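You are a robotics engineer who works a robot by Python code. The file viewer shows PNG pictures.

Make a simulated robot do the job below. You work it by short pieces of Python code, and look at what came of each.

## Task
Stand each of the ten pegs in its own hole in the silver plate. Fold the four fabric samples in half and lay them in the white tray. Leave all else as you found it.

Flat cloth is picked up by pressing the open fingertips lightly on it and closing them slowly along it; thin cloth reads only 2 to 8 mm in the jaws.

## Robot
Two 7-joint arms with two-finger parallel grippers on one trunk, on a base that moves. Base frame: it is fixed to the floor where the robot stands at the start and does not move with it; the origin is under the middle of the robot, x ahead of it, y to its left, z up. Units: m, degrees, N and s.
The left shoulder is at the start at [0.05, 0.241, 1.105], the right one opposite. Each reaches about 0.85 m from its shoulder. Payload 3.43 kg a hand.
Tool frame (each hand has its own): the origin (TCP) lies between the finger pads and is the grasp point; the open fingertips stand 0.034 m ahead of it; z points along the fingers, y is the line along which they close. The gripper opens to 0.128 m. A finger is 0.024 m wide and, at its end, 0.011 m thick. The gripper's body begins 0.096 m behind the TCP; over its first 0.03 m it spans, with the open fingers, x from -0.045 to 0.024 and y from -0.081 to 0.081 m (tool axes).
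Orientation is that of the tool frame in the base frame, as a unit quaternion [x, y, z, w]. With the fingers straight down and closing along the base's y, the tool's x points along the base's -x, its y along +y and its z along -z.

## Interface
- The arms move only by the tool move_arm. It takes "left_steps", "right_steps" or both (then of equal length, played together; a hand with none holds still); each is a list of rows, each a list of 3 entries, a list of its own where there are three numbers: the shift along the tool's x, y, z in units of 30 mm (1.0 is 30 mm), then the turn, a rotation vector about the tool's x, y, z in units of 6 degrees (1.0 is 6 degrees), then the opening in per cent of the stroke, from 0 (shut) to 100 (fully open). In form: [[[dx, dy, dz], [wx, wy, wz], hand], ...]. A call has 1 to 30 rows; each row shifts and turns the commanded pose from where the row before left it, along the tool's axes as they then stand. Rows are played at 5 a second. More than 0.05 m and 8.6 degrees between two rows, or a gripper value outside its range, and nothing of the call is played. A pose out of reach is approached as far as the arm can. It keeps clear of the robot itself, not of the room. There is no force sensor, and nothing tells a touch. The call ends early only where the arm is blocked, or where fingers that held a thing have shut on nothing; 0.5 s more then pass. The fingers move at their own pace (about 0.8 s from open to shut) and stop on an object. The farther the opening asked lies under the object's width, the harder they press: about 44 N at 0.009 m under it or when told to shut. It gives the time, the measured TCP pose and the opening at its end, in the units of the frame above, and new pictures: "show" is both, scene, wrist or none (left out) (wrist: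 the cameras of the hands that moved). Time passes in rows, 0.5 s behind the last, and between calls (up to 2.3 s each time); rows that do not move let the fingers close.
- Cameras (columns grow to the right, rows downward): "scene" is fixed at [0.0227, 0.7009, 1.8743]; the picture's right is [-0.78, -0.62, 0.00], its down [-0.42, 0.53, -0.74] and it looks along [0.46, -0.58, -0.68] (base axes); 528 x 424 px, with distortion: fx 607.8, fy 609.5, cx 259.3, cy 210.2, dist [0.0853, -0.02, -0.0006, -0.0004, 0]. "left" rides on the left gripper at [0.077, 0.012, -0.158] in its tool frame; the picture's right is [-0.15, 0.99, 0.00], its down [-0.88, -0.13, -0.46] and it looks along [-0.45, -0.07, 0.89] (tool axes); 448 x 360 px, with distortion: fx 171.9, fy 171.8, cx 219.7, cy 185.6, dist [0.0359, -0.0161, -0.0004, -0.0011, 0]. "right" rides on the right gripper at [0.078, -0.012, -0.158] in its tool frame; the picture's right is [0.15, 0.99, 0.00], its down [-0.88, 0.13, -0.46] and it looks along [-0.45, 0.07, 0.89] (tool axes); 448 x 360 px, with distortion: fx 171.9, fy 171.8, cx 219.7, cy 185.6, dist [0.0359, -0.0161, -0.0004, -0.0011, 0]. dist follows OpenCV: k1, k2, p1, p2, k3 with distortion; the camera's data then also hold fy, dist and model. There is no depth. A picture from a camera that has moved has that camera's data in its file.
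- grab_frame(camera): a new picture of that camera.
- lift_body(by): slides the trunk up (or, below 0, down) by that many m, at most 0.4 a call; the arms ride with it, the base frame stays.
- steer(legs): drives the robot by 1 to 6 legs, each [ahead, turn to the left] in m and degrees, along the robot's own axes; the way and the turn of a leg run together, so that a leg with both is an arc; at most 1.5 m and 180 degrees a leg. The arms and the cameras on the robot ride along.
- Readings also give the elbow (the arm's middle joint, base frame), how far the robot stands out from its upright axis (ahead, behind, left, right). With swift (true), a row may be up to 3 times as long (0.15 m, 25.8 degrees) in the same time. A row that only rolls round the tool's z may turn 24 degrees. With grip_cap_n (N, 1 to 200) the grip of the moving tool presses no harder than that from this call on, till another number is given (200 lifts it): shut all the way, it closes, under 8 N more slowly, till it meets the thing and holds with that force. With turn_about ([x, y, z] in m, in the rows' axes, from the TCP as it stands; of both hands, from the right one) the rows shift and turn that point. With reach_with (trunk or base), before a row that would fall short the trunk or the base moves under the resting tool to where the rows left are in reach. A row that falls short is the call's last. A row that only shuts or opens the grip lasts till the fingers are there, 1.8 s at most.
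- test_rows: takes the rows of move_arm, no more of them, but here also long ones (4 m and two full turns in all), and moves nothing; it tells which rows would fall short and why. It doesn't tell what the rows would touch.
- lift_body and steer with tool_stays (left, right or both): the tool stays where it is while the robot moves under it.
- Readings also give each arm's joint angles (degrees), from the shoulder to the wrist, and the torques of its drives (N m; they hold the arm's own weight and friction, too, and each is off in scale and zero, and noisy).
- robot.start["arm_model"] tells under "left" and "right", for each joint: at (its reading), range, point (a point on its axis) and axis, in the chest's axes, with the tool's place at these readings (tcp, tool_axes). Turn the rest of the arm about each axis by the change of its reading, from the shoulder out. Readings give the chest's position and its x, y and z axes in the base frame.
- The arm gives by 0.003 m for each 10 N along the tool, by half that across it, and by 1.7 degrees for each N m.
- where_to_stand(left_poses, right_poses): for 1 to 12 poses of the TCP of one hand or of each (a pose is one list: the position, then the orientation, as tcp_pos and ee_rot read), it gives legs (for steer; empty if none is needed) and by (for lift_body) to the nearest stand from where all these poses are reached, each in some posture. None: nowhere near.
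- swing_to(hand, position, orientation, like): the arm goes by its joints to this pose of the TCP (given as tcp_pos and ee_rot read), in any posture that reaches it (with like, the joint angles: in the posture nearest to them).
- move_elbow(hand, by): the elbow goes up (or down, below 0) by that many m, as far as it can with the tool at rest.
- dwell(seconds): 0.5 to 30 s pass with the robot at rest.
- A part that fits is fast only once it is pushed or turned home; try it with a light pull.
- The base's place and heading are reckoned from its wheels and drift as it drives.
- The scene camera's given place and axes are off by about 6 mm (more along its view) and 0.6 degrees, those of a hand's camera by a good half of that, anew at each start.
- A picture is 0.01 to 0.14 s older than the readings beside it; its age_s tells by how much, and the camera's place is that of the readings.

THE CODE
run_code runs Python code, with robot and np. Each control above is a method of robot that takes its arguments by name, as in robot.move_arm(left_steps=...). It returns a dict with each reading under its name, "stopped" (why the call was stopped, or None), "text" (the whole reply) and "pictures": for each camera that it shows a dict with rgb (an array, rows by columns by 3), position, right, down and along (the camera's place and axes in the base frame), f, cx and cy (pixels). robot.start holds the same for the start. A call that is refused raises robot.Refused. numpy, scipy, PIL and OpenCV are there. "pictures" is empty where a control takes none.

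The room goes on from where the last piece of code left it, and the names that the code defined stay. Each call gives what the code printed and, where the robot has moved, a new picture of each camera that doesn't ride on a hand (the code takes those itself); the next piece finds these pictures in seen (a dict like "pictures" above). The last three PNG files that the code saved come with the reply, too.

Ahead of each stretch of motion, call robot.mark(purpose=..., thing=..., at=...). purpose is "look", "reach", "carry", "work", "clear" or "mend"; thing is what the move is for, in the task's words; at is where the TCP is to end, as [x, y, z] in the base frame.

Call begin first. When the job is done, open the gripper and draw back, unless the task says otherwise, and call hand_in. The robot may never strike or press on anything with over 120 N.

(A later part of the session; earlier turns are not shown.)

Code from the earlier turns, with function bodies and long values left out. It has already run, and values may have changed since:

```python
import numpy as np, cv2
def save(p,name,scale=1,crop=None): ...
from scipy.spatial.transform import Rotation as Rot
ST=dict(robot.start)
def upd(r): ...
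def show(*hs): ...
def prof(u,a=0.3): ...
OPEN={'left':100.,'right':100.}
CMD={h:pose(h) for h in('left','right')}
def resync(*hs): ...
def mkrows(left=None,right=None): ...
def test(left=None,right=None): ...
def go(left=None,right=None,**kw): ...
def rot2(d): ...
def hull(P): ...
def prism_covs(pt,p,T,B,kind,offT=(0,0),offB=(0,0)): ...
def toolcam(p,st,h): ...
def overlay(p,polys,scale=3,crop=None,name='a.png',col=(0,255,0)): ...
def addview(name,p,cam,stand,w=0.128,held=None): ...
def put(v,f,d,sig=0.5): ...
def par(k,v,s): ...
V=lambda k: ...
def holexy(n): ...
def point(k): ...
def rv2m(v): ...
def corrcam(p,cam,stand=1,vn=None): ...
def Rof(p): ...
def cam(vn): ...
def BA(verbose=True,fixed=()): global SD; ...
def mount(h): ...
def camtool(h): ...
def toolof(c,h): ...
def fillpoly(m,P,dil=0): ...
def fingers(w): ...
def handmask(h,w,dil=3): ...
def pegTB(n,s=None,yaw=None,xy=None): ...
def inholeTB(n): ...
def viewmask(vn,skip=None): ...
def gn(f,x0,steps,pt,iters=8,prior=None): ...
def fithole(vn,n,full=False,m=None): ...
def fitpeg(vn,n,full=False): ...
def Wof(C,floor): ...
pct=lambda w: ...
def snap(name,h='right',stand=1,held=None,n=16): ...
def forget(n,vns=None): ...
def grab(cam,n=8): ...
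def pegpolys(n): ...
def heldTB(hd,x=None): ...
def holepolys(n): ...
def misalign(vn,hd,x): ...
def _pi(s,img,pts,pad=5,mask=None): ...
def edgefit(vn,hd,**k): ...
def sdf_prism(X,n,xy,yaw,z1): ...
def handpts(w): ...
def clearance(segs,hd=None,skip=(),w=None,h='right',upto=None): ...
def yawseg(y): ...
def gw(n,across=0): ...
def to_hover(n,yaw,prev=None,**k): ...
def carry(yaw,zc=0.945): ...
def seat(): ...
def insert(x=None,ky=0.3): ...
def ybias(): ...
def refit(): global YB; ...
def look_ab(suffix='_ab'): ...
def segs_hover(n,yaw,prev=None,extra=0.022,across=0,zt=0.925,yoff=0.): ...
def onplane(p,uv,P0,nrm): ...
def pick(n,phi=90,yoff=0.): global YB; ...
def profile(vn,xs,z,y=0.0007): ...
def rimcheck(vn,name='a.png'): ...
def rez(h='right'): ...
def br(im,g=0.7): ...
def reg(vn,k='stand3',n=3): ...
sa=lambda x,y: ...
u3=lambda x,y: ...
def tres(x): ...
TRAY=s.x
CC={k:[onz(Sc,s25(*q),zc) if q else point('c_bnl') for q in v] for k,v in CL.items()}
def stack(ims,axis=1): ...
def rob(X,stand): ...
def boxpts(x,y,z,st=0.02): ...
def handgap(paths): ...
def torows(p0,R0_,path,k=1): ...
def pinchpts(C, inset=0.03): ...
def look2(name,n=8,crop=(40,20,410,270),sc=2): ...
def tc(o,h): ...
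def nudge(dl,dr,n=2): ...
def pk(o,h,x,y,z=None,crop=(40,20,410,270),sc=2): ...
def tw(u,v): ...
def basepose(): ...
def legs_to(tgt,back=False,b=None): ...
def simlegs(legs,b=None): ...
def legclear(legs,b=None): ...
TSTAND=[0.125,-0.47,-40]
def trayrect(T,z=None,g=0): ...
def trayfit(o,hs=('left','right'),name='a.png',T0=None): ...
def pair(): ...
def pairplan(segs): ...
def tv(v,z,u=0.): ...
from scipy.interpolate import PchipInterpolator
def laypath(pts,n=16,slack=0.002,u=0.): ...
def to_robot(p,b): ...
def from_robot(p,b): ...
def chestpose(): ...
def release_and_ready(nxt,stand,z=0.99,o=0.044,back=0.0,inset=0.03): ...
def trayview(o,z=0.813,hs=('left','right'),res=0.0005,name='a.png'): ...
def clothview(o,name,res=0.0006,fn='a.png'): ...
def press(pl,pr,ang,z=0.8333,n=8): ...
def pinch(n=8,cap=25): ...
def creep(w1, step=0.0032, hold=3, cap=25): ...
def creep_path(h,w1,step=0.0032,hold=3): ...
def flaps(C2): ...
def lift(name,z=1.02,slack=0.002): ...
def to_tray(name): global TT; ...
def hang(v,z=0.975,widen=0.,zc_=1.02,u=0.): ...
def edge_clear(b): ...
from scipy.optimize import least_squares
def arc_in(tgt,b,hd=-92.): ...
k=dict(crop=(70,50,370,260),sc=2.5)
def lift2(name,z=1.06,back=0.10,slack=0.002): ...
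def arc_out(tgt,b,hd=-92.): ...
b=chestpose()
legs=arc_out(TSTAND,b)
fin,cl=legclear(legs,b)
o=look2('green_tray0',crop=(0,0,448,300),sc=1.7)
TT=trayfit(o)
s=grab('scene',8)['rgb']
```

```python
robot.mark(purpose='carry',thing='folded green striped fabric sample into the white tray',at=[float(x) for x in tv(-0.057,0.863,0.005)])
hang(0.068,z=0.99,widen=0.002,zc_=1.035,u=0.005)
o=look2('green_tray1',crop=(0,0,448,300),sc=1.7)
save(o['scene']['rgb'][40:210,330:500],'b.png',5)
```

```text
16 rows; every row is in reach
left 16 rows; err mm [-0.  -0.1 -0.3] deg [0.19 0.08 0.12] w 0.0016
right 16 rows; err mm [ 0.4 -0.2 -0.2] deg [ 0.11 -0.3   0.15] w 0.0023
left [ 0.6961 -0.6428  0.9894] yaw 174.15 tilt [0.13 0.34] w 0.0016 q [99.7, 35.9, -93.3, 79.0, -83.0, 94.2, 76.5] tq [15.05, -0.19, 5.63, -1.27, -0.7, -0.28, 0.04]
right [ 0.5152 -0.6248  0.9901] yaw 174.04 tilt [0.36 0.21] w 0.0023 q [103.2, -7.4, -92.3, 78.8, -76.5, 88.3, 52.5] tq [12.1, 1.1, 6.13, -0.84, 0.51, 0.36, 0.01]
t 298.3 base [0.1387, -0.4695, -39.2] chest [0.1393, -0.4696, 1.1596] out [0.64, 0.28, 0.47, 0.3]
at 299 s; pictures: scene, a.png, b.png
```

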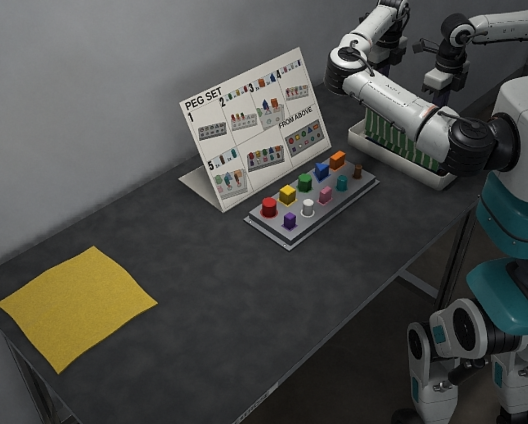

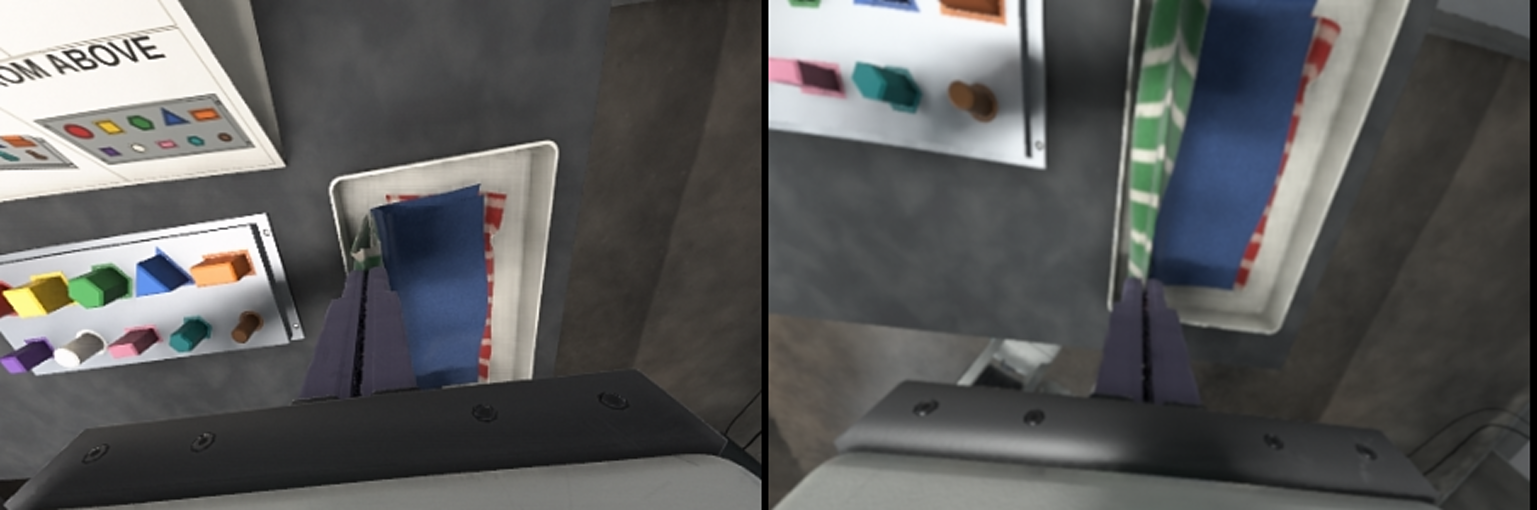

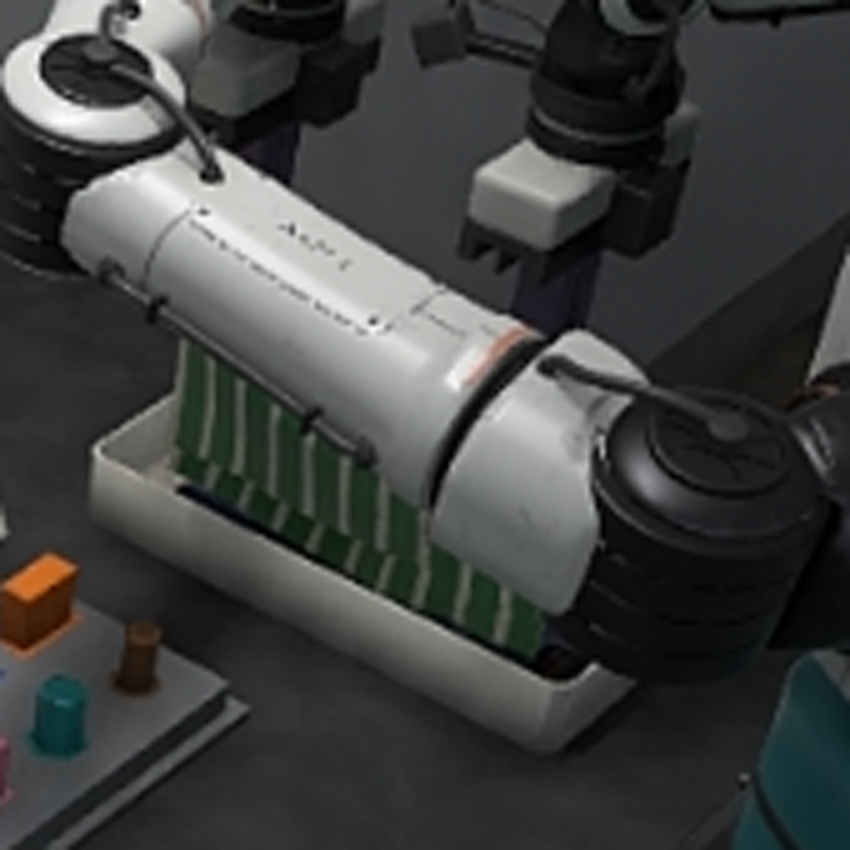

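```python
def laypath2(pts,n=18,slack=0.002,u=0.,tilt=30.,d=0.031):
    # pts: (v,z) of the fingertips; the hands lean about the fold line as they go
    pts=np.array(pts,float); s=np.r_[0,np.cumsum(np.linalg.norm(np.diff(pts,axis=0),axis=1))]; f=PchipInterpolator(s,pts)
    c,a=pair(); out=[[],[]]; e=np.r_[rot2(a)[:,0],0]; c0=tv(*pts[0],u); cf=c-[0,0,d]
    for k_ in range(1,n+1):
        w=float(prof(k_/n,0.2)); v,z=f(w*s[-1]); t=np.clip((w-0.15)/0.85,0,1); Rt=Rot.from_rotvec(e*np.radians(tilt)*t)
        for i,(h,sg) in enumerate((('left',1),('right',-1))):
            P,R=CMD[h]; F=P-[0,0,d]+tv(v,z,u)-c0+(c0-cf)*min(1,w*4)-sg*e*slack/2*w
            out[i].append((F+Rt.apply([0,0,d]),Rt*R,OPEN[h]))
    return out
pp=laypath2([(0.068,.959),(0.066,.942),(0.058,.921),(0.033,.893),(-0.005,.862),(-0.042,.837)],u=0.003)
print(pp[0][-1][0],pp[1][-1][0],pp[0][-1][1].apply([0,0,1]))
paths,_=mkrows(*pp); print('gap',handgap(paths).min())
test(*pp)
```

```text
[ 0.6806 -0.7673  0.8636] [ 0.5013 -0.7494  0.8641] [ 0.0535  0.4996 -0.8646]
gap 0.030126849504337586
18 rows; left hand would fall short: row 14, 15, 16, 17 (row 14: the arm is stretched; short by 0.013 m and 2.0 degrees; no clear posture reaches the last pose from here; it does with the tool turned by [-23.0, -16.0, -11.0] degrees about the base axes; with reach_with the robot looks for a place from which the rows are in reach)
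at 299 s; pictures: scene
```

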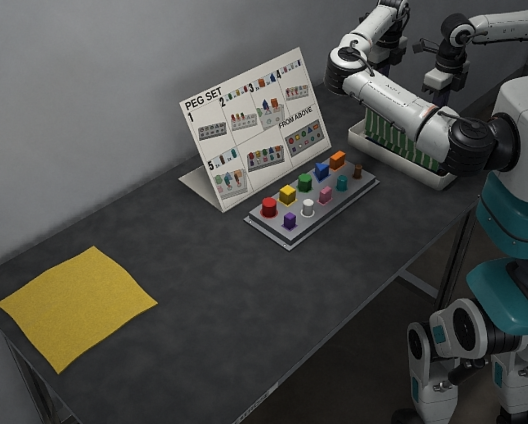

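```python
for t_ in(22,18,15,12):
    pp=laypath2([(0.068,.959),(0.066,.942),(0.058,.921),(0.033,.893),(-0.005,.862),(-0.042,.835)],u=0.0,tilt=t_); print(t_); test(*pp)
```

```text
22
18 rows; left hand would fall short: row 15, 16, 17 (row 15: the arm is stretched; short by 0.008 m and 1.0 degrees; no clear posture reaches the last pose from here; it does with the base 0.1 m ahead and 0.0 to the left; it does with the tool turned by [-23.0, -17.0, -8.0] degrees about the base axes; with reach_with the robot looks for a place from which the rows are in reach)
18
18 rows; left hand would fall short: row 16, 17 (row 16: the arm is stretched; short by 0.006 m and 1.0 degrees; no clear posture reaches the last pose from here; it does with the base 0.1 m ahead and 0.0 to the left; it does with the tool turned by [-12.0, -9.0, -3.0] degrees about the base axes; with reach_with the robot looks for a place from which the rows are in reach)
15
18 rows; left hand would fall short: row 18 (row 18: joint 4 at its end (1 is at the shoulder); short by 0.003 m and 0.0 degrees; no clear posture reaches the last pose from here; it does with the base 0.1 m ahead and 0.0 to the left; it does with the tool turned by [-12.0, -9.0, -3.0] degrees about the base axes; with reach_with the robot looks for a place from which the rows are in reach)
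12
18 rows; every row is in reach
at 299 s; pictures: scene
```

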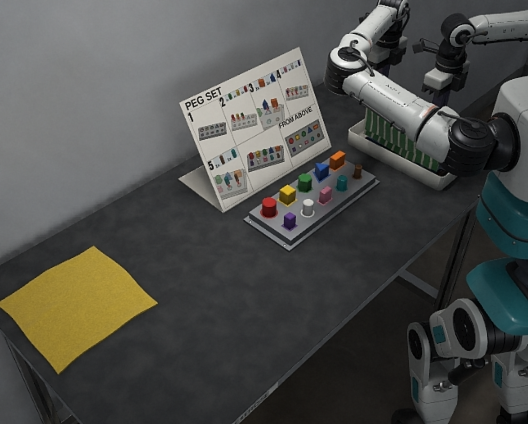

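```python
pts=[(0.068,.959),(0.066,.942),(0.058,.921),(0.033,.893),(-0.005,.862),(-0.042,.835)]
pp=[laypath2(pts,u=0.0,tilt=10)[0],laypath2(pts,u=0.0,tilt=22)[1]]
assert test(*pp)['text'].startswith('every'); go(*pp); show('left','right')
o=look2('green_tray2',crop=(0,0,448,300),sc=1.7)
save(o['scene']['rgb'][40:210,330:500],'b.png',5)
```

```text
18 rows; every row is in reach
left 18 rows; err mm [-0.3  0.1 -0.1] deg [-0.18 -0.35  0.08] w 0.0016
right 18 rows; err mm [-0.  -0.  -0.6] deg [-0.05  0.03  0.05] w 0.0023
left [ 0.6784 -0.7568  0.8652] yaw 174.09 tilt [1.53 9.86] w 0.0016 q [86.6, 1.2, -99.3, 34.1, -88.6, 90.9, 66.5] tq [18.32, 1.03, 2.57, -0.92, -0.4, -0.08, -0.02]
right [ 0.4987 -0.7452  0.8634] yaw 173.95 tilt [ 2.15 21.4 ] w 0.0023 q [82.6, 17.6, -93.4, 80.0, -76.1, 73.0, 25.6] tq [14.99, -0.09, 6.46, 1.04, 0.49, 0.15, -0.04]
t 302.7 base [0.1387, -0.4694, -39.2] chest [0.1392, -0.4696, 1.1596] out [0.71, 0.28, 0.29, 0.38]
at 306 s; pictures: scene, a.png, b.png
```

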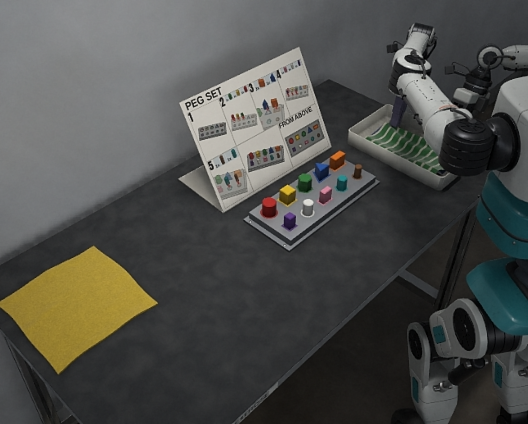

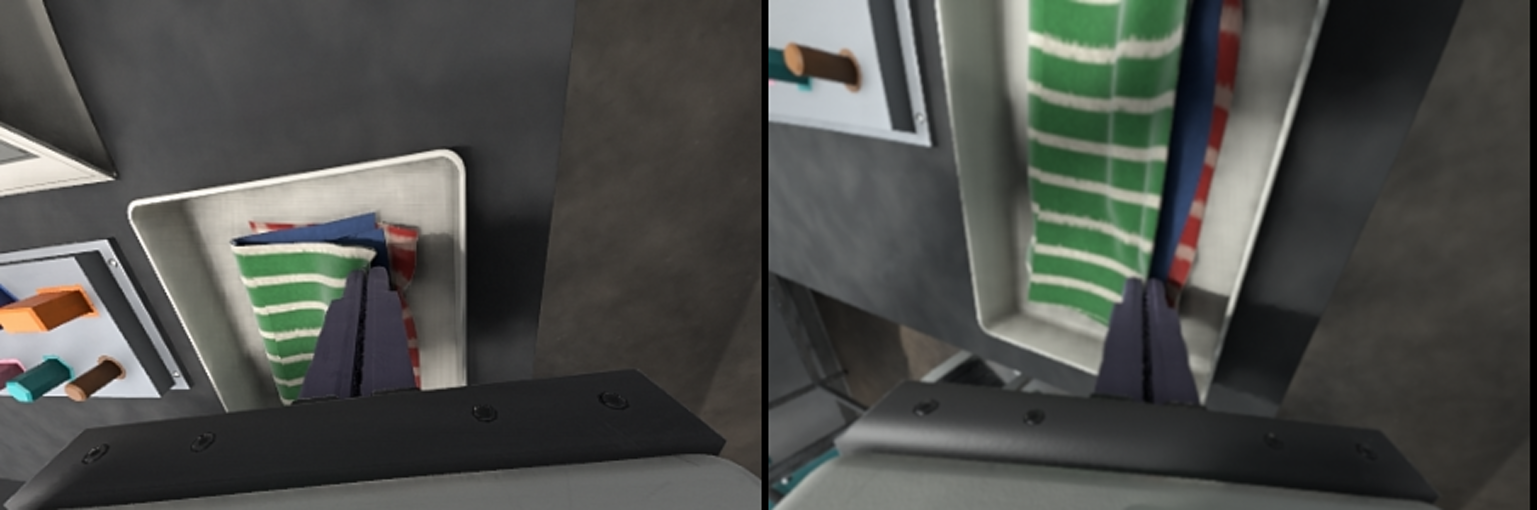

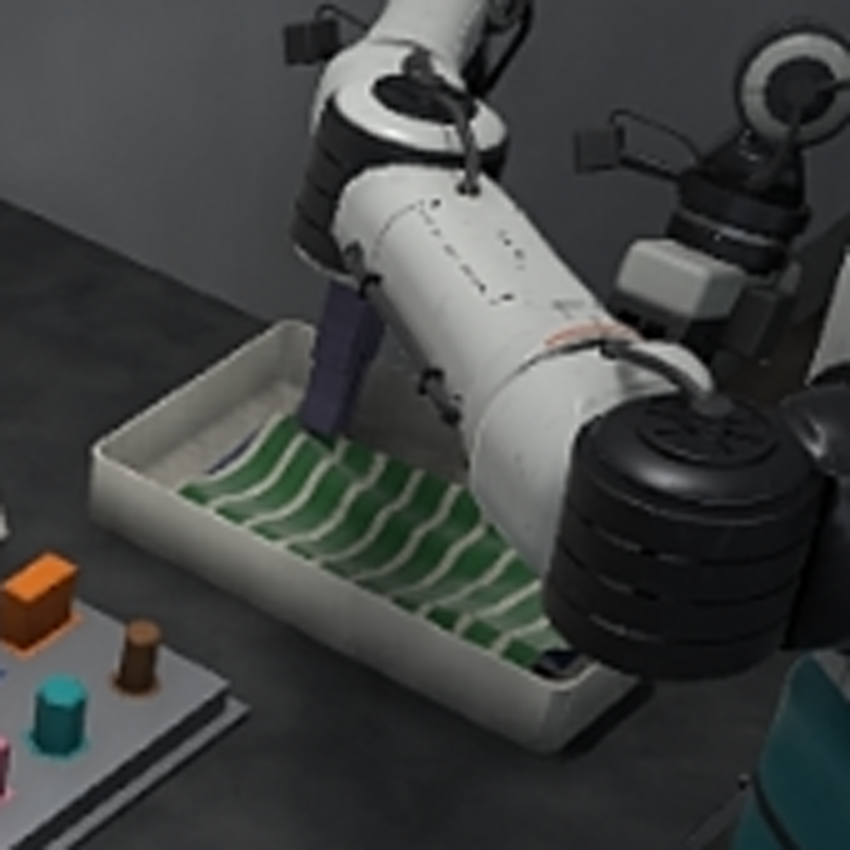

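```python
trayview(o,z=0.824,hs=('left','right'),name='a.png')
save(stack([o[h]['rgb'][100:240,110:290] for h in('left','right')]),'b.png',4)
```

```text
at 306 s; pictures: a.png, b.png
```

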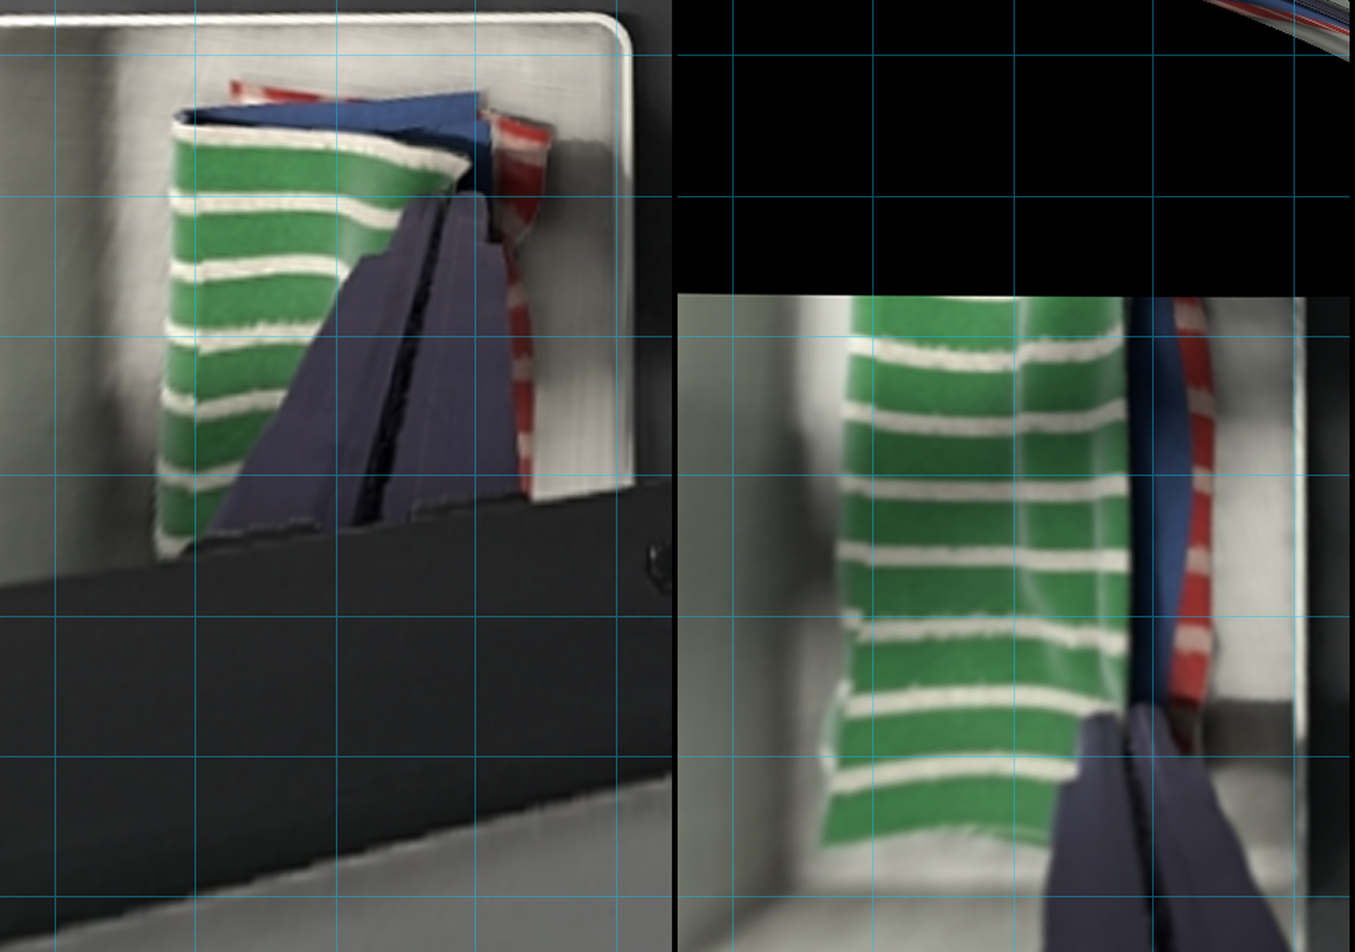

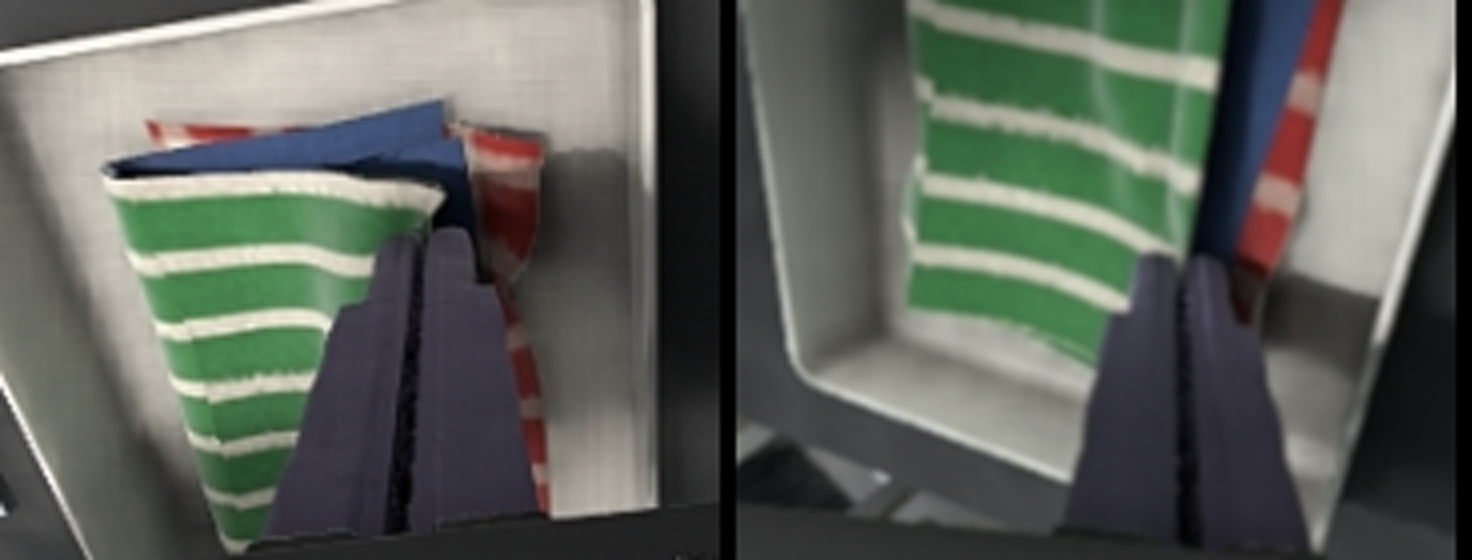

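```python
YSTAND=[0.295,0.17,5]
def release2(tilts,final,d=0.031,dv=-0.010):
    # tilts: present lean of (left,right); final: pair segs after the rise
    keep=dict(CMD); e=np.r_[rot2(TT[2])[:,0],0]; vv=np.r_[rot2(TT[2])[:,1],0]
    for h,t in zip(('left','right'),tilts):
        P,R=keep[h]; Rt=Rot.from_rotvec(e*np.radians(t)); CMD[h]=(P-Rt.apply([0,0,d])+[0,0,d],Rt.inv()*R)
    try:
        c,a=pair()
        segs=[dict(p=c+vv*dv,o=pct(0.020),n=4,a=0.15),dict(p=c+vv*dv*1.4+[0,0,0.085],n=6,lap=0)]+final(c,a)
        pp=pairplan(segs)
    finally: CMD.update(keep)
    out=[[],[]]
    for j,t in enumerate(tilts):
        for i,(P,R,o_) in enumerate(pp[j]):
            Rt=Rot.from_rotvec(e*np.radians(t)*(1-float(prof((i+1)/10,0.1)))); out[j].append((P-[0,0,d]+Rt.apply([0,0,d]),Rt*R,o_))
    return out
pl,pr,ang=pinchpts(CC['yellow'],0.03); b=chestpose(); st_=np.array(YSTAND,float)
cl=from_robot(to_robot((pl+pr)/2,st_)-[0.10,0],b); a2=ang-st_[2]+b[2]
pp=release2((10,22),lambda c,a:[dict(p=np.r_[cl,0.99],dyaw=a2-a,o=pct(0.056),n=11,lap=1)])
paths,_=mkrows(*pp); print('gap',handgap(paths).min(),a2,cl)
for x in pp[0][:6]: print(x[0].round(4),x[2])
test(*pp)
```

```text
gap 0.029440107464501042 41.184119968824035 [ 0.5558 -0.7451]
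[ 0.6785 -0.7587  0.8653] 3.2169117647058822
[ 0.6783 -0.761   0.8654] 7.8125
[ 0.678  -0.7634  0.8655] 12.40808823529412
[ 0.6779 -0.7648  0.8656] 15.625
[ 0.6779 -0.7645  0.8713] 15.625
[ 0.6779 -0.7647  0.8879] 15.625
20 rows; every row is in reach
at 309 s; pictures: scene
```

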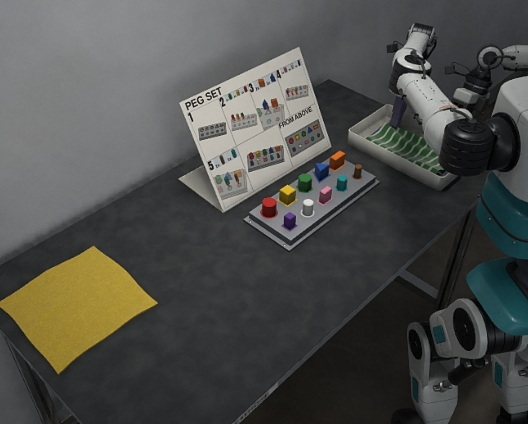

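```python
for j in range(2):
    for i in range(4): pp[j][i]=(pp[j][i][0],pp[j][i][1],pct(0.020))
robot.mark(purpose='clear',thing='green striped fabric sample lying folded in the white tray',at=[float(cl[0]),float(cl[1]),0.99])
go(*pp); show('left','right')
o=look2('green_tray3',crop=(0,0,448,300),sc=1.7)
trayview(o,z=0.824,hs=('left','right'),name='a.png')
save(o['scene']['rgb'][70:210,330:500],'b.png',5)
```

```text
left 20 rows; err mm [ 0.2  0.2 -0.4] deg [-0.07 -0.13  0.02] w 0.0558
right 20 rows; err mm [ 0.1 -0.   0. ] deg [ 0.29 -0.13 -0.19] w 0.0562
left [ 0.6238 -0.6856  0.9893] yaw -139.04 tilt [0.17 0.19] w 0.0558 q [101.6, 28.9, -95.2, 84.7, -80.1, 91.7, 135.7] tq [14.78, -0.04, 5.93, -1.26, -0.06, -0.07, -0.1]
right [ 0.4881 -0.8045  0.9903] yaw -139.40 tilt [0.1 0.4] w 0.0562 q [100.5, 16.2, -92.5, 83.3, -79.6, 91.4, -12.8] tq [14.26, 0.5, 6.25, -0.74, -0.06, -0.08, 0.03]
t 313.2 base [0.1387, -0.4695, -39.2] chest [0.1392, -0.4695, 1.1595] out [0.58, 0.28, 0.44, 0.37]
at 313 s; pictures: scene, a.png, b.png
```

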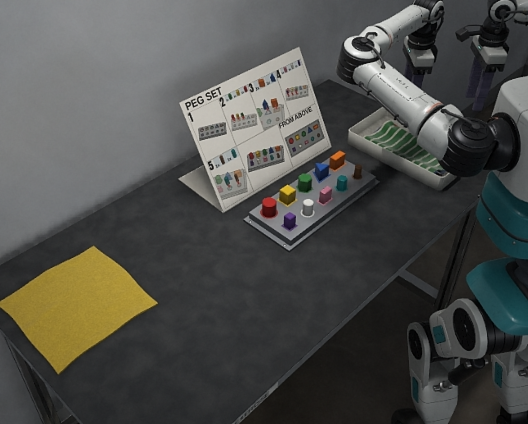

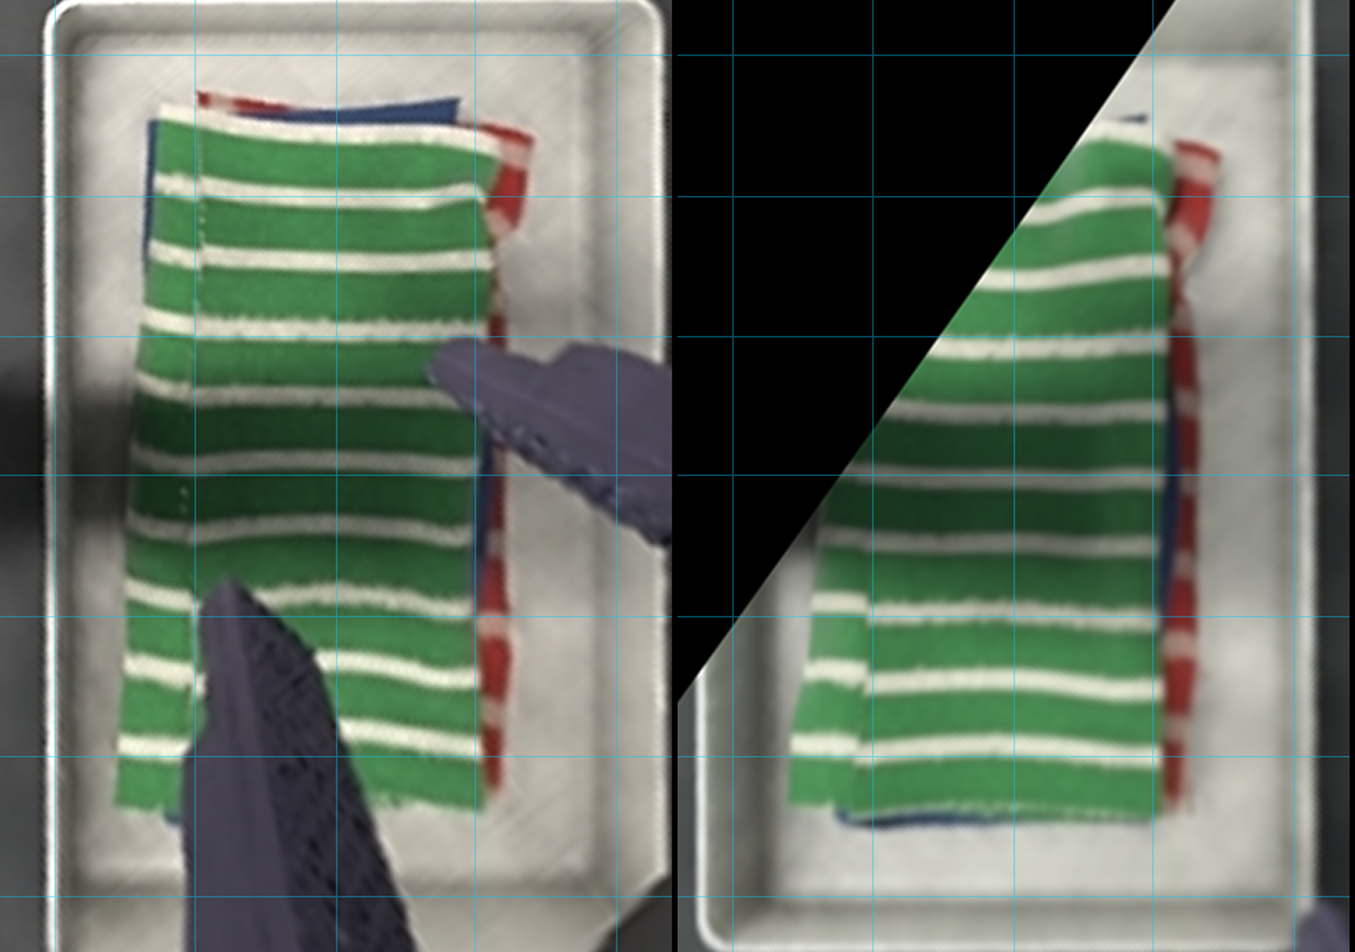

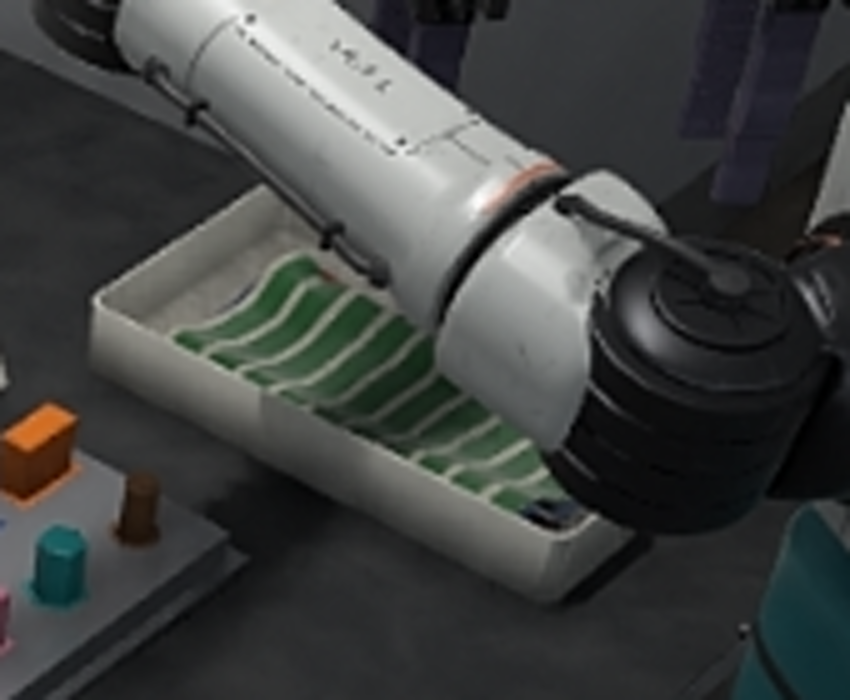

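```python
b=chestpose()
for st_ in([0.295,0.17,5],[0.285,0.18,4],[0.28,0.19,3]):
    legs=arc_in(st_,b); print(st_,legs,legclear(legs,b))
    pl,pr,ang=pinchpts(CC['yellow'],0.03)
    print(to_robot(pl,np.array(st_)),to_robot(pr,np.array(st_)),ang-st_[2])
print('green was',to_robot([0.8776,0.0759],np.array([0.2682,0.0661,-6.7])),to_robot([0.845,-0.1033],np.array([0.2682,0.0661,-6.7])))
```

```text
[0.295, 0.17, 5] [[0, np.float64(-52.8)], [np.float64(-0.7626), 0], [np.float64(0.2013), 97.0]] (array([0.296, 0.17 , 4.951]), array([0.038, 0.033]))
[0.6125 0.1422] [ 0.5815 -0.0417] 80.43361688279663
[0.285, 0.18, 4] [[0, np.float64(-52.8)], [np.float64(-0.765), 0], [np.float64(0.1866), 96.0]] (array([0.286, 0.18 , 3.951]), array([0.038, 0.032]))
[0.6192 0.1422] [ 0.5914 -0.0423] 81.43361688279663
[0.28, 0.19, 3] [[0, np.float64(-52.8)], [np.float64(-0.7719), 0], [np.float64(0.1795), 95.0]] (array([0.281, 0.19 , 2.951]), array([0.038, 0.029]))
[0.6211 0.1427] [ 0.5965 -0.0422] 82.43361688279663
green was [0.6041 0.0808] [ 0.5926 -0.1009]
at 313 s; pictures: none, as the robot has not moved
```

```python
YSTAND=[0.30,0.15,7]
def arc_in2(tgt,b,hd=-92.,s0=-0.05):
    f=lambda x:(simlegs([[s0,hd-b[2]],[x[0],0],[x[1],tgt[2]-hd]],b)[-1][:2]-np.array(tgt[:2]))*1000
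    x=least_squares(f,[-.6,.2]).x
    return [[s0,round(float(hd-b[2]),1)],[round(float(x[0]),4),0],[round(float(x[1]),4),round(float(tgt[2]-hd),1)]]
legs=arc_in2(YSTAND,b); fin,cl_=legclear(legs,b); print(legs,fin,cl_); assert cl_[0]>0.04 and cl_[1]>0.04
robot.mark(purpose='reach',thing='yellow fabric sample',at=[float((pl[0]+pr[0])/2),float((pl[1]+pr[1])/2),0.834])
upd(robot.steer(legs=legs)); resync('left','right'); show('left','right')
o=look2('yellow0',crop=(0,0,448,300),sc=1.7); f=clothview(o,'yellow',fn='b.png')
```

```text
[[-0.05, -52.8], [-0.7186, 0], [0.2398, 99.0]] [0.301 0.15  6.951] [0.029 0.046]
Traceback (most recent call last):
  File "code116", line 6, in <module>
    legs=arc_in2(YSTAND,b); fin,cl_=legclear(legs,b); print(legs,fin,cl_); assert cl_[0]>0.04 and cl_[1]>0.04
                                                                                  ^^^^^^^^^^^^^^^^^^^^^^^^^^^
AssertionError
at 313 s; pictures: none, as the robot has not moved
```

```python
B=simlegs(legs,b)
for x in B[::6]: print(x.round(3),np.round(edge_clear(x),3))
```

```text
[  0.139  -0.47  -39.249] [0.083 0.185]
[  0.132  -0.462 -49.809] [0.074 0.229]
[  0.126  -0.454 -60.369] [0.068 0.215]
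[  0.122  -0.445 -70.929] [0.067 0.197]
[  0.12   -0.436 -81.489] [0.066 0.176]
[  0.119  -0.426 -92.049] [0.062 0.166]
[  0.124  -0.282 -92.049] [0.07  0.297]
[  0.13   -0.138 -92.049] [0.078 0.436]
[  0.135   0.005 -92.049] [0.086 0.329]
[  0.14    0.149 -92.049] [0.094 0.204]
[  0.145   0.293 -92.049] [0.102 0.12 ]
[  0.152   0.245 -72.249] [0.101 0.148]
[  0.174   0.203 -52.449] [0.089 0.152]
[  0.209   0.171 -32.649] [0.085 0.13 ]
[  0.253   0.152 -12.849] [0.089 0.107]
[0.301 0.15  6.951] [0.029 0.046]
at 313 s; pictures: none, as the robot has not moved
```

```python
YSTAND=[0.293,0.152,5.5]
legs=arc_in2(YSTAND,b); fin,cl_=legclear(legs,b); print(legs,fin,cl_); assert cl_[0]>0.037 and cl_[1]>0.04
robot.mark(purpose='reach',thing='yellow fabric sample',at=[float((pl[0]+pr[0])/2),float((pl[1]+pr[1])/2),0.834])
upd(robot.steer(legs=legs)); resync('left','right'); show('left','right')
o=look2('yellow0',crop=(0,0,448,300),sc=1.7); f=clothview(o,'yellow',fn='b.png')
```

```text
[[-0.05, -52.8], [-0.7178, 0], [0.231, 97.5]] [0.294 0.152 5.451] [0.04  0.049]
left [0.7909 0.3374 0.9902] yaw -94.78 tilt [-0.07  0.25] w 0.0558 q [101.6, 29.0, -95.1, 84.7, -80.0, 91.8, 135.5] tq [14.5, -0.55, 6.12, -1.81, -0.13, -0.03, -0.06]
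right [0.777  0.1569 0.9904] yaw -94.62 tilt [-0.23  0.25] w 0.0562 q [100.5, 16.2, -92.4, 83.3, -79.7, 91.5, -13.2] tq [14.47, 0.46, 6.41, -0.74, -0.01, -0.15, -0.02]
t 323.6 base [0.2888, 0.1548, 4.9] chest [0.2932, 0.1538, 1.1595] out [0.58, 0.28, 0.44, 0.37]
at 324 s; pictures: scene, a.png, b.png
```

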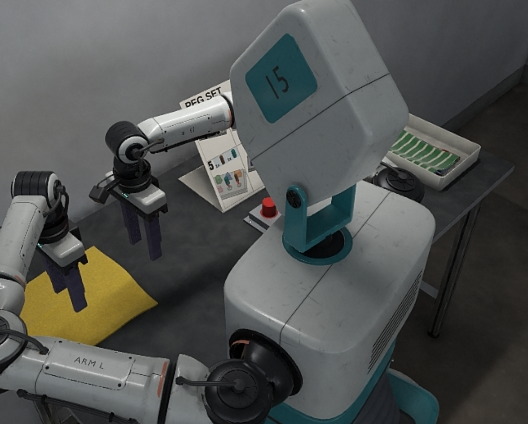

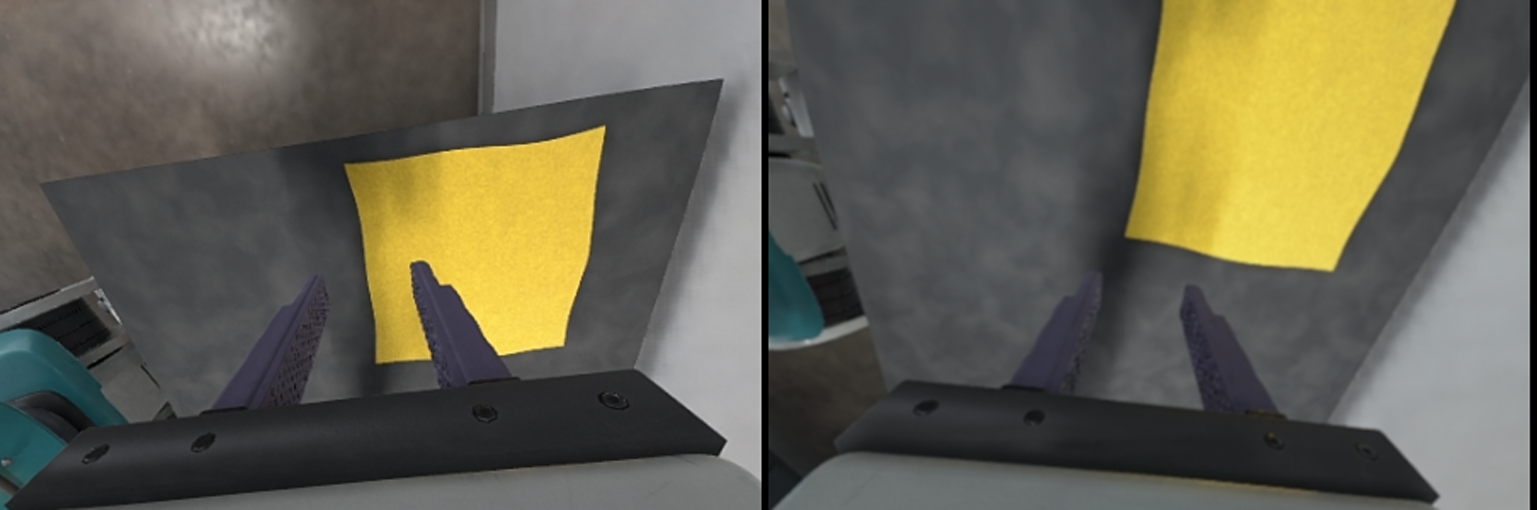

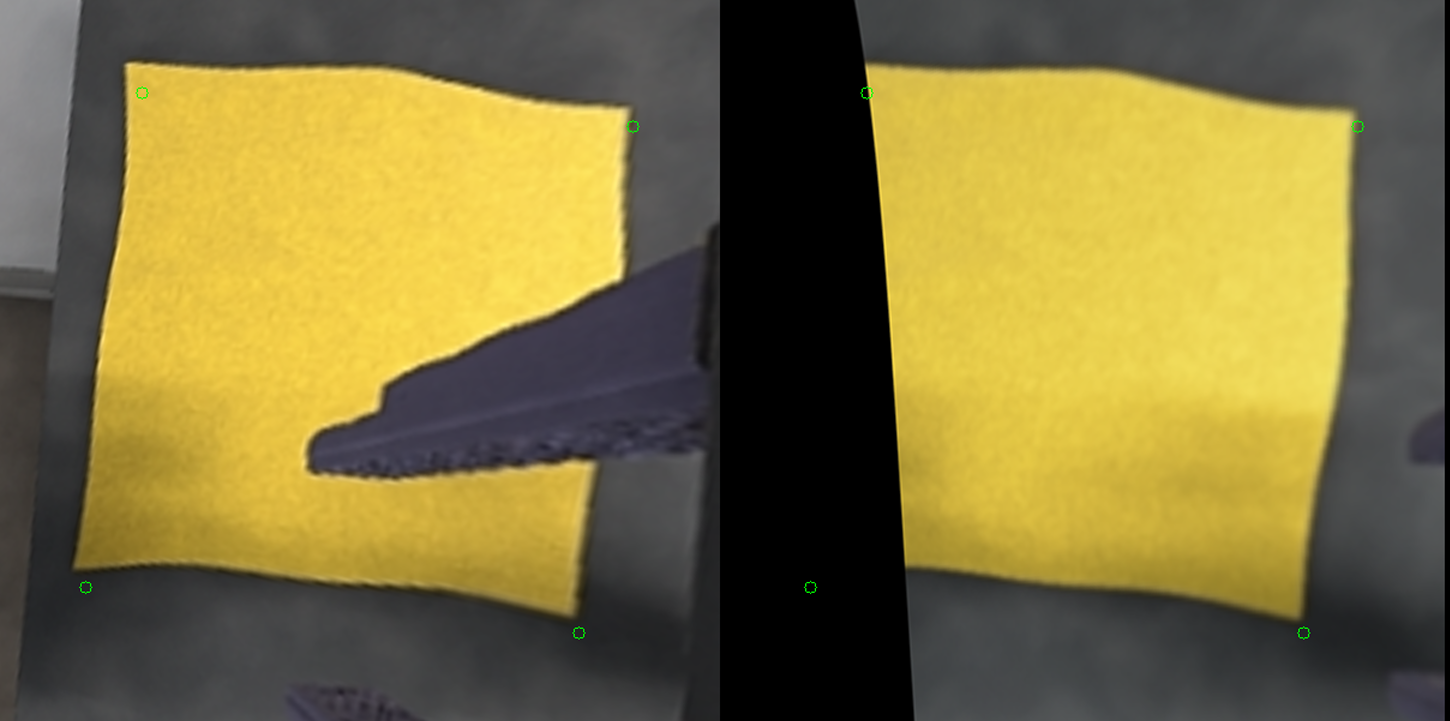

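```python
Cl=np.array([f(575,615),f(75,570),f(126,62),f(630,108)]); Cr=np.array([f(1301,620),f(1354,111)])
C=Cl.copy(); C[0]=(Cl[0]*.3+Cr[0]*.7); C[3]=(Cl[3]*.3+Cr[1]*.7); CY=C.copy()
pl,pr,ang=pinchpts(C,0.032); print(C.round(4),pl,pr,ang,np.linalg.norm(pl-pr))
nrm=rot2(ang-90)[:,0]; e=np.r_[rot2(ang)[:,0],0]
robot.mark(purpose='reach',thing='yellow fabric sample: press the open fingertips on its middle line',at=[float(pl[0]),float(pl[1]),0.8333])
press(pl,pr,ang)
o1=look2('yellow1',**k)
import shutil
save(stack([o1[h]['rgb'][50:260,70:370] for h in('left','right')]),'b.png',2.5)
robot.mark(purpose='work',thing='yellow fabric sample: pinch up its middle line',at=[float(pl[0]),float(pl[1]),0.8333])
creep(0.0432,step=0.0032,hold=3)
o=look2('yellow2',**k)
```

```text
[[0.7561 0.1641 0.8072]
 [0.7803 0.4146 0.8072]
 [1.0343 0.3891 0.8072]
 [1.0103 0.1373 0.8072]] [0.9042 0.37  ] [0.8862 0.1826] 84.50571867772129 0.1882287997037611
gap 0.032
11 rows; every row is in reach
left 11 rows; err mm [-0.1  0.1  4.2] deg [ 0.14 -0.33  0.26] w 0.0558
right 11 rows; err mm [-0.6 -0.1  4.2] deg [-0.09 -0.24 -0.07] w 0.0562
left [0.9041 0.3701 0.8375] yaw -95.84 tilt [0.33 0.15] w 0.0558 q [84.2, 10.9, -98.6, 38.4, -86.2, 79.4, 106.7] tq [13.5, -0.17, 2.38, -1.01, -0.04, -0.3, -0.08]
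right [0.8856 0.1825 0.8375] yaw -96.16 tilt [ 0.24 -0.09] w 0.0562 q [83.7, -4.0, -98.5, 36.3, -87.4, 80.2, -38.2] tq [12.42, -1.25, 2.33, -0.69, -0.17, -0.85, -0.05]
t 326.0 base [0.2888, 0.1548, 4.9] chest [0.2919, 0.1535, 1.1598] out [0.7, 0.28, 0.34, 0.3]
STOPPED: stopped in row 6 (right hand): the held thing left the tool; the commanded pose is now the measured one
left 12 rows; err mm [0.6 0.3 4.7] deg [-0.17 -0.15  0.18] w 0.0495
right 12 rows; err mm [ 0.4 -0.   4.8] deg [ 0.16 -0.01 -0.07] w 0.048
t: 327.9
left_tcp_pos: [0.9048, 0.3703, 0.838]
left_ee_rot: [0.743, 0.67, 0.0, 0.002]
left_width: 0.0495
left_joint angles: [84.3, 11.0, -98.4, 38.3, -86.0, 79.5, 106.4]
left_joint torques: [15.79, 0.34, 3.15, -1.09, -0.33, -0.3, -0.09]
left_elbow: [0.624, 0.465, 1.126]
right_tcp_pos: [0.8866, 0.1826, 0.8381]
right_ee_rot: [0.744, 0.668, 0.001, -0.001]
right_width: 0.048
right_joint angles: [83.8, -3.8, -98.3, 36.4, -87.3, 80.2, -38.3]
right_joint torques: [15.96, -0.32, 3.37, -0.05, 0.05, -0.09, -0.02]
right_elbow: [0.665, -0.015, 1.123]
left joints allow a turn about the tool's z of: [270.0, -60.0]
right joints allow a turn about the tool's z of: [210.0, -130.0]
trunk travel left (down, up): [-0.331, 0.07]
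robot x, y, heading: [0.2888, 0.1548, 4.9]
stands out: [0.7, 0.28, 0.35, 0.3]
chest position: [0.2927, 0.1536, 1.1593]
chest axes: [[0.9962, 0.0873, 0.0008], [-0.0873, 0.9962, 0.0001], [-0.0008, -0.0002, 1.0]]
stopped in row 6 (right hand): the held thing left the tool; the commanded pose is now the measured one
took 1.8999999999999773
at 328 s; pictures: scene, b.png, a.png
```

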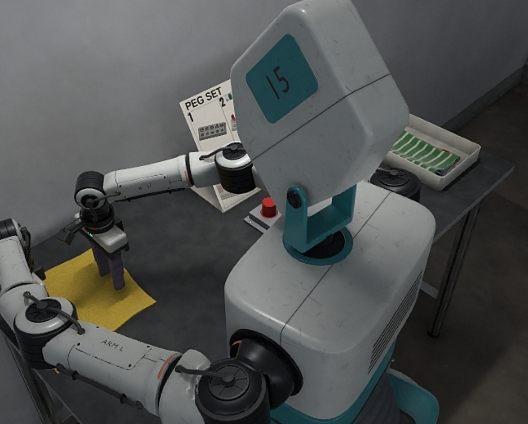

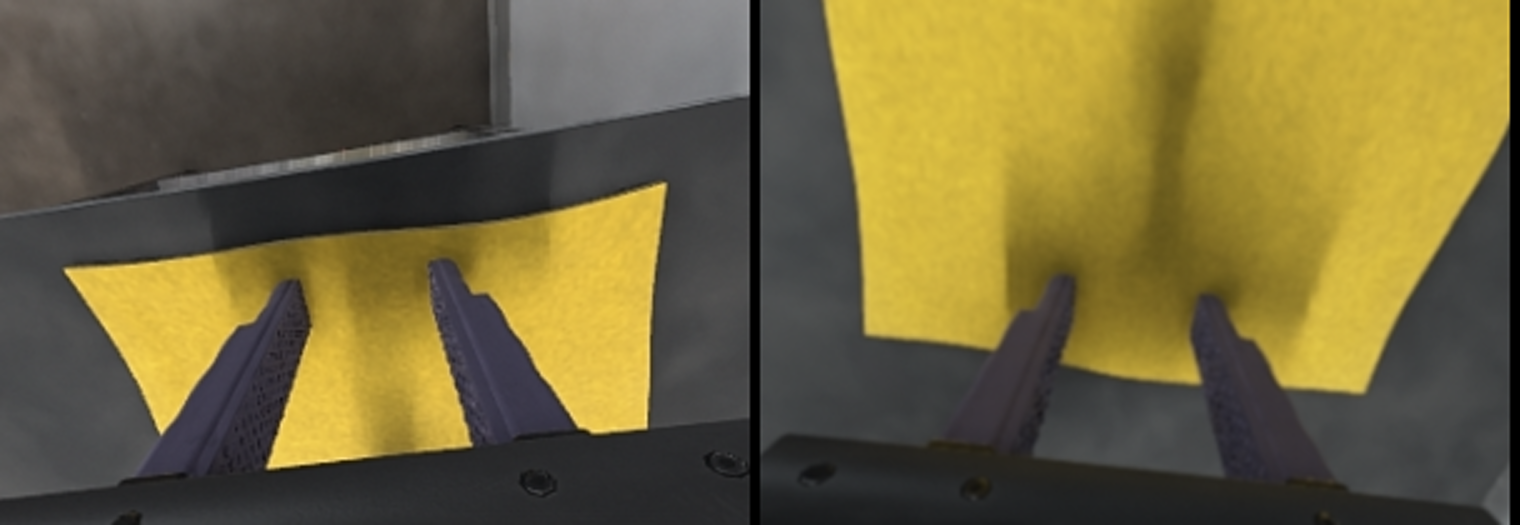

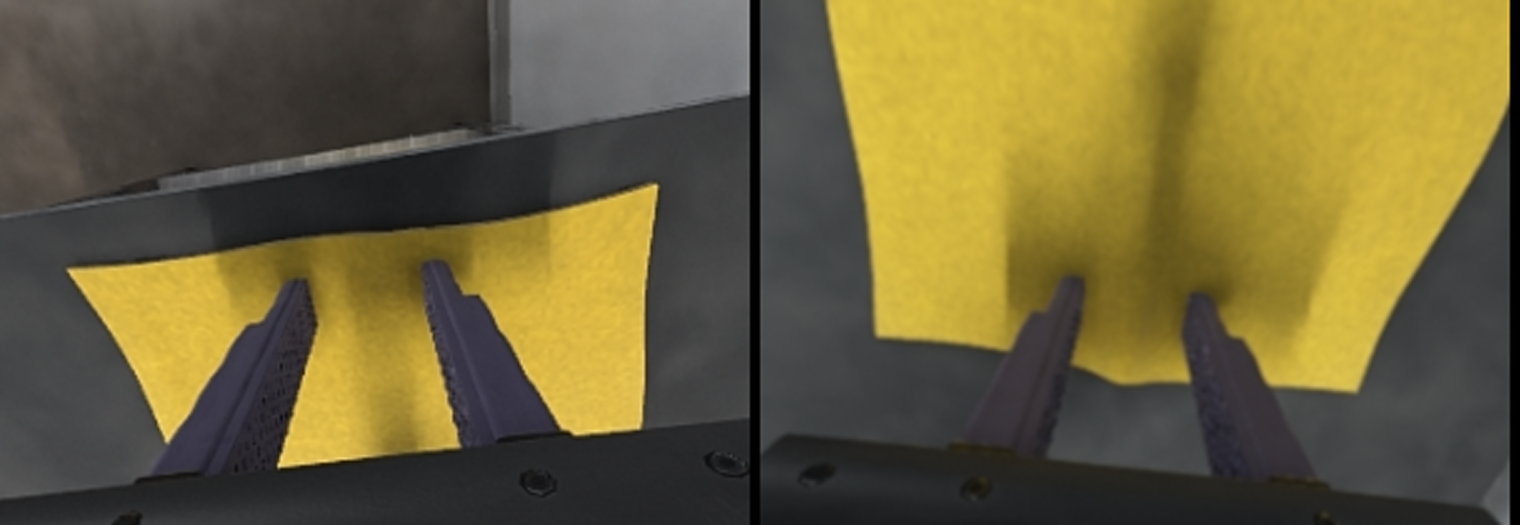

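```python
resync('left','right')
for h in('left','right'): OPEN[h]=pct(ST[h+'_width'])
paths=[]
for h in('left','right'):
    P,R=CMD[h]; P2=P-[0,0,0.0023]; w=ST[h+'_width']
    rows=[(P2,R,OPEN[h])]*2
    ws=[w-0.0032*(i+1) for i in range(4) for _ in range(3)]
    rows+=[(P2,Rot.from_euler('z',0.12*((i+1)%2),degrees=True)*R,pct(x)) for i,x in enumerate(ws)]
    paths.append(rows)
go(*paths,grip_cap_n=25); show('left','right')
o=look2('yellow3',**k)
```

```text
left 14 rows; err mm [ 0.2 -0.1  1.9] deg [-0.17 -0.15 -0.09] w 0.0367
right 14 rows; err mm [-0.3  0.4  1.9] deg [-0.18 -0.31 -0.  ] w 0.0355
left [0.905  0.3702 0.8376] yaw -96.00 tilt [ 0.31 -0.34] w 0.0367 q [84.1, 11.0, -98.3, 38.2, -85.9, 79.3, 106.2] tq [14.7, 0.82, 2.8, -0.91, -0.19, -0.46, 0.06]
right [0.8863 0.183  0.8377] yaw -96.16 tilt [ 0.32 -0.02] w 0.0355 q [83.7, -4.0, -98.4, 36.5, -87.5, 80.1, -38.2] tq [14.02, -0.59, 2.89, -0.18, -0.05, -0.16, -0.05]
t 330.8 base [0.2888, 0.1548, 4.9] chest [0.2923, 0.1536, 1.1595] out [0.7, 0.28, 0.35, 0.3]
at 331 s; pictures: scene, a.png
```

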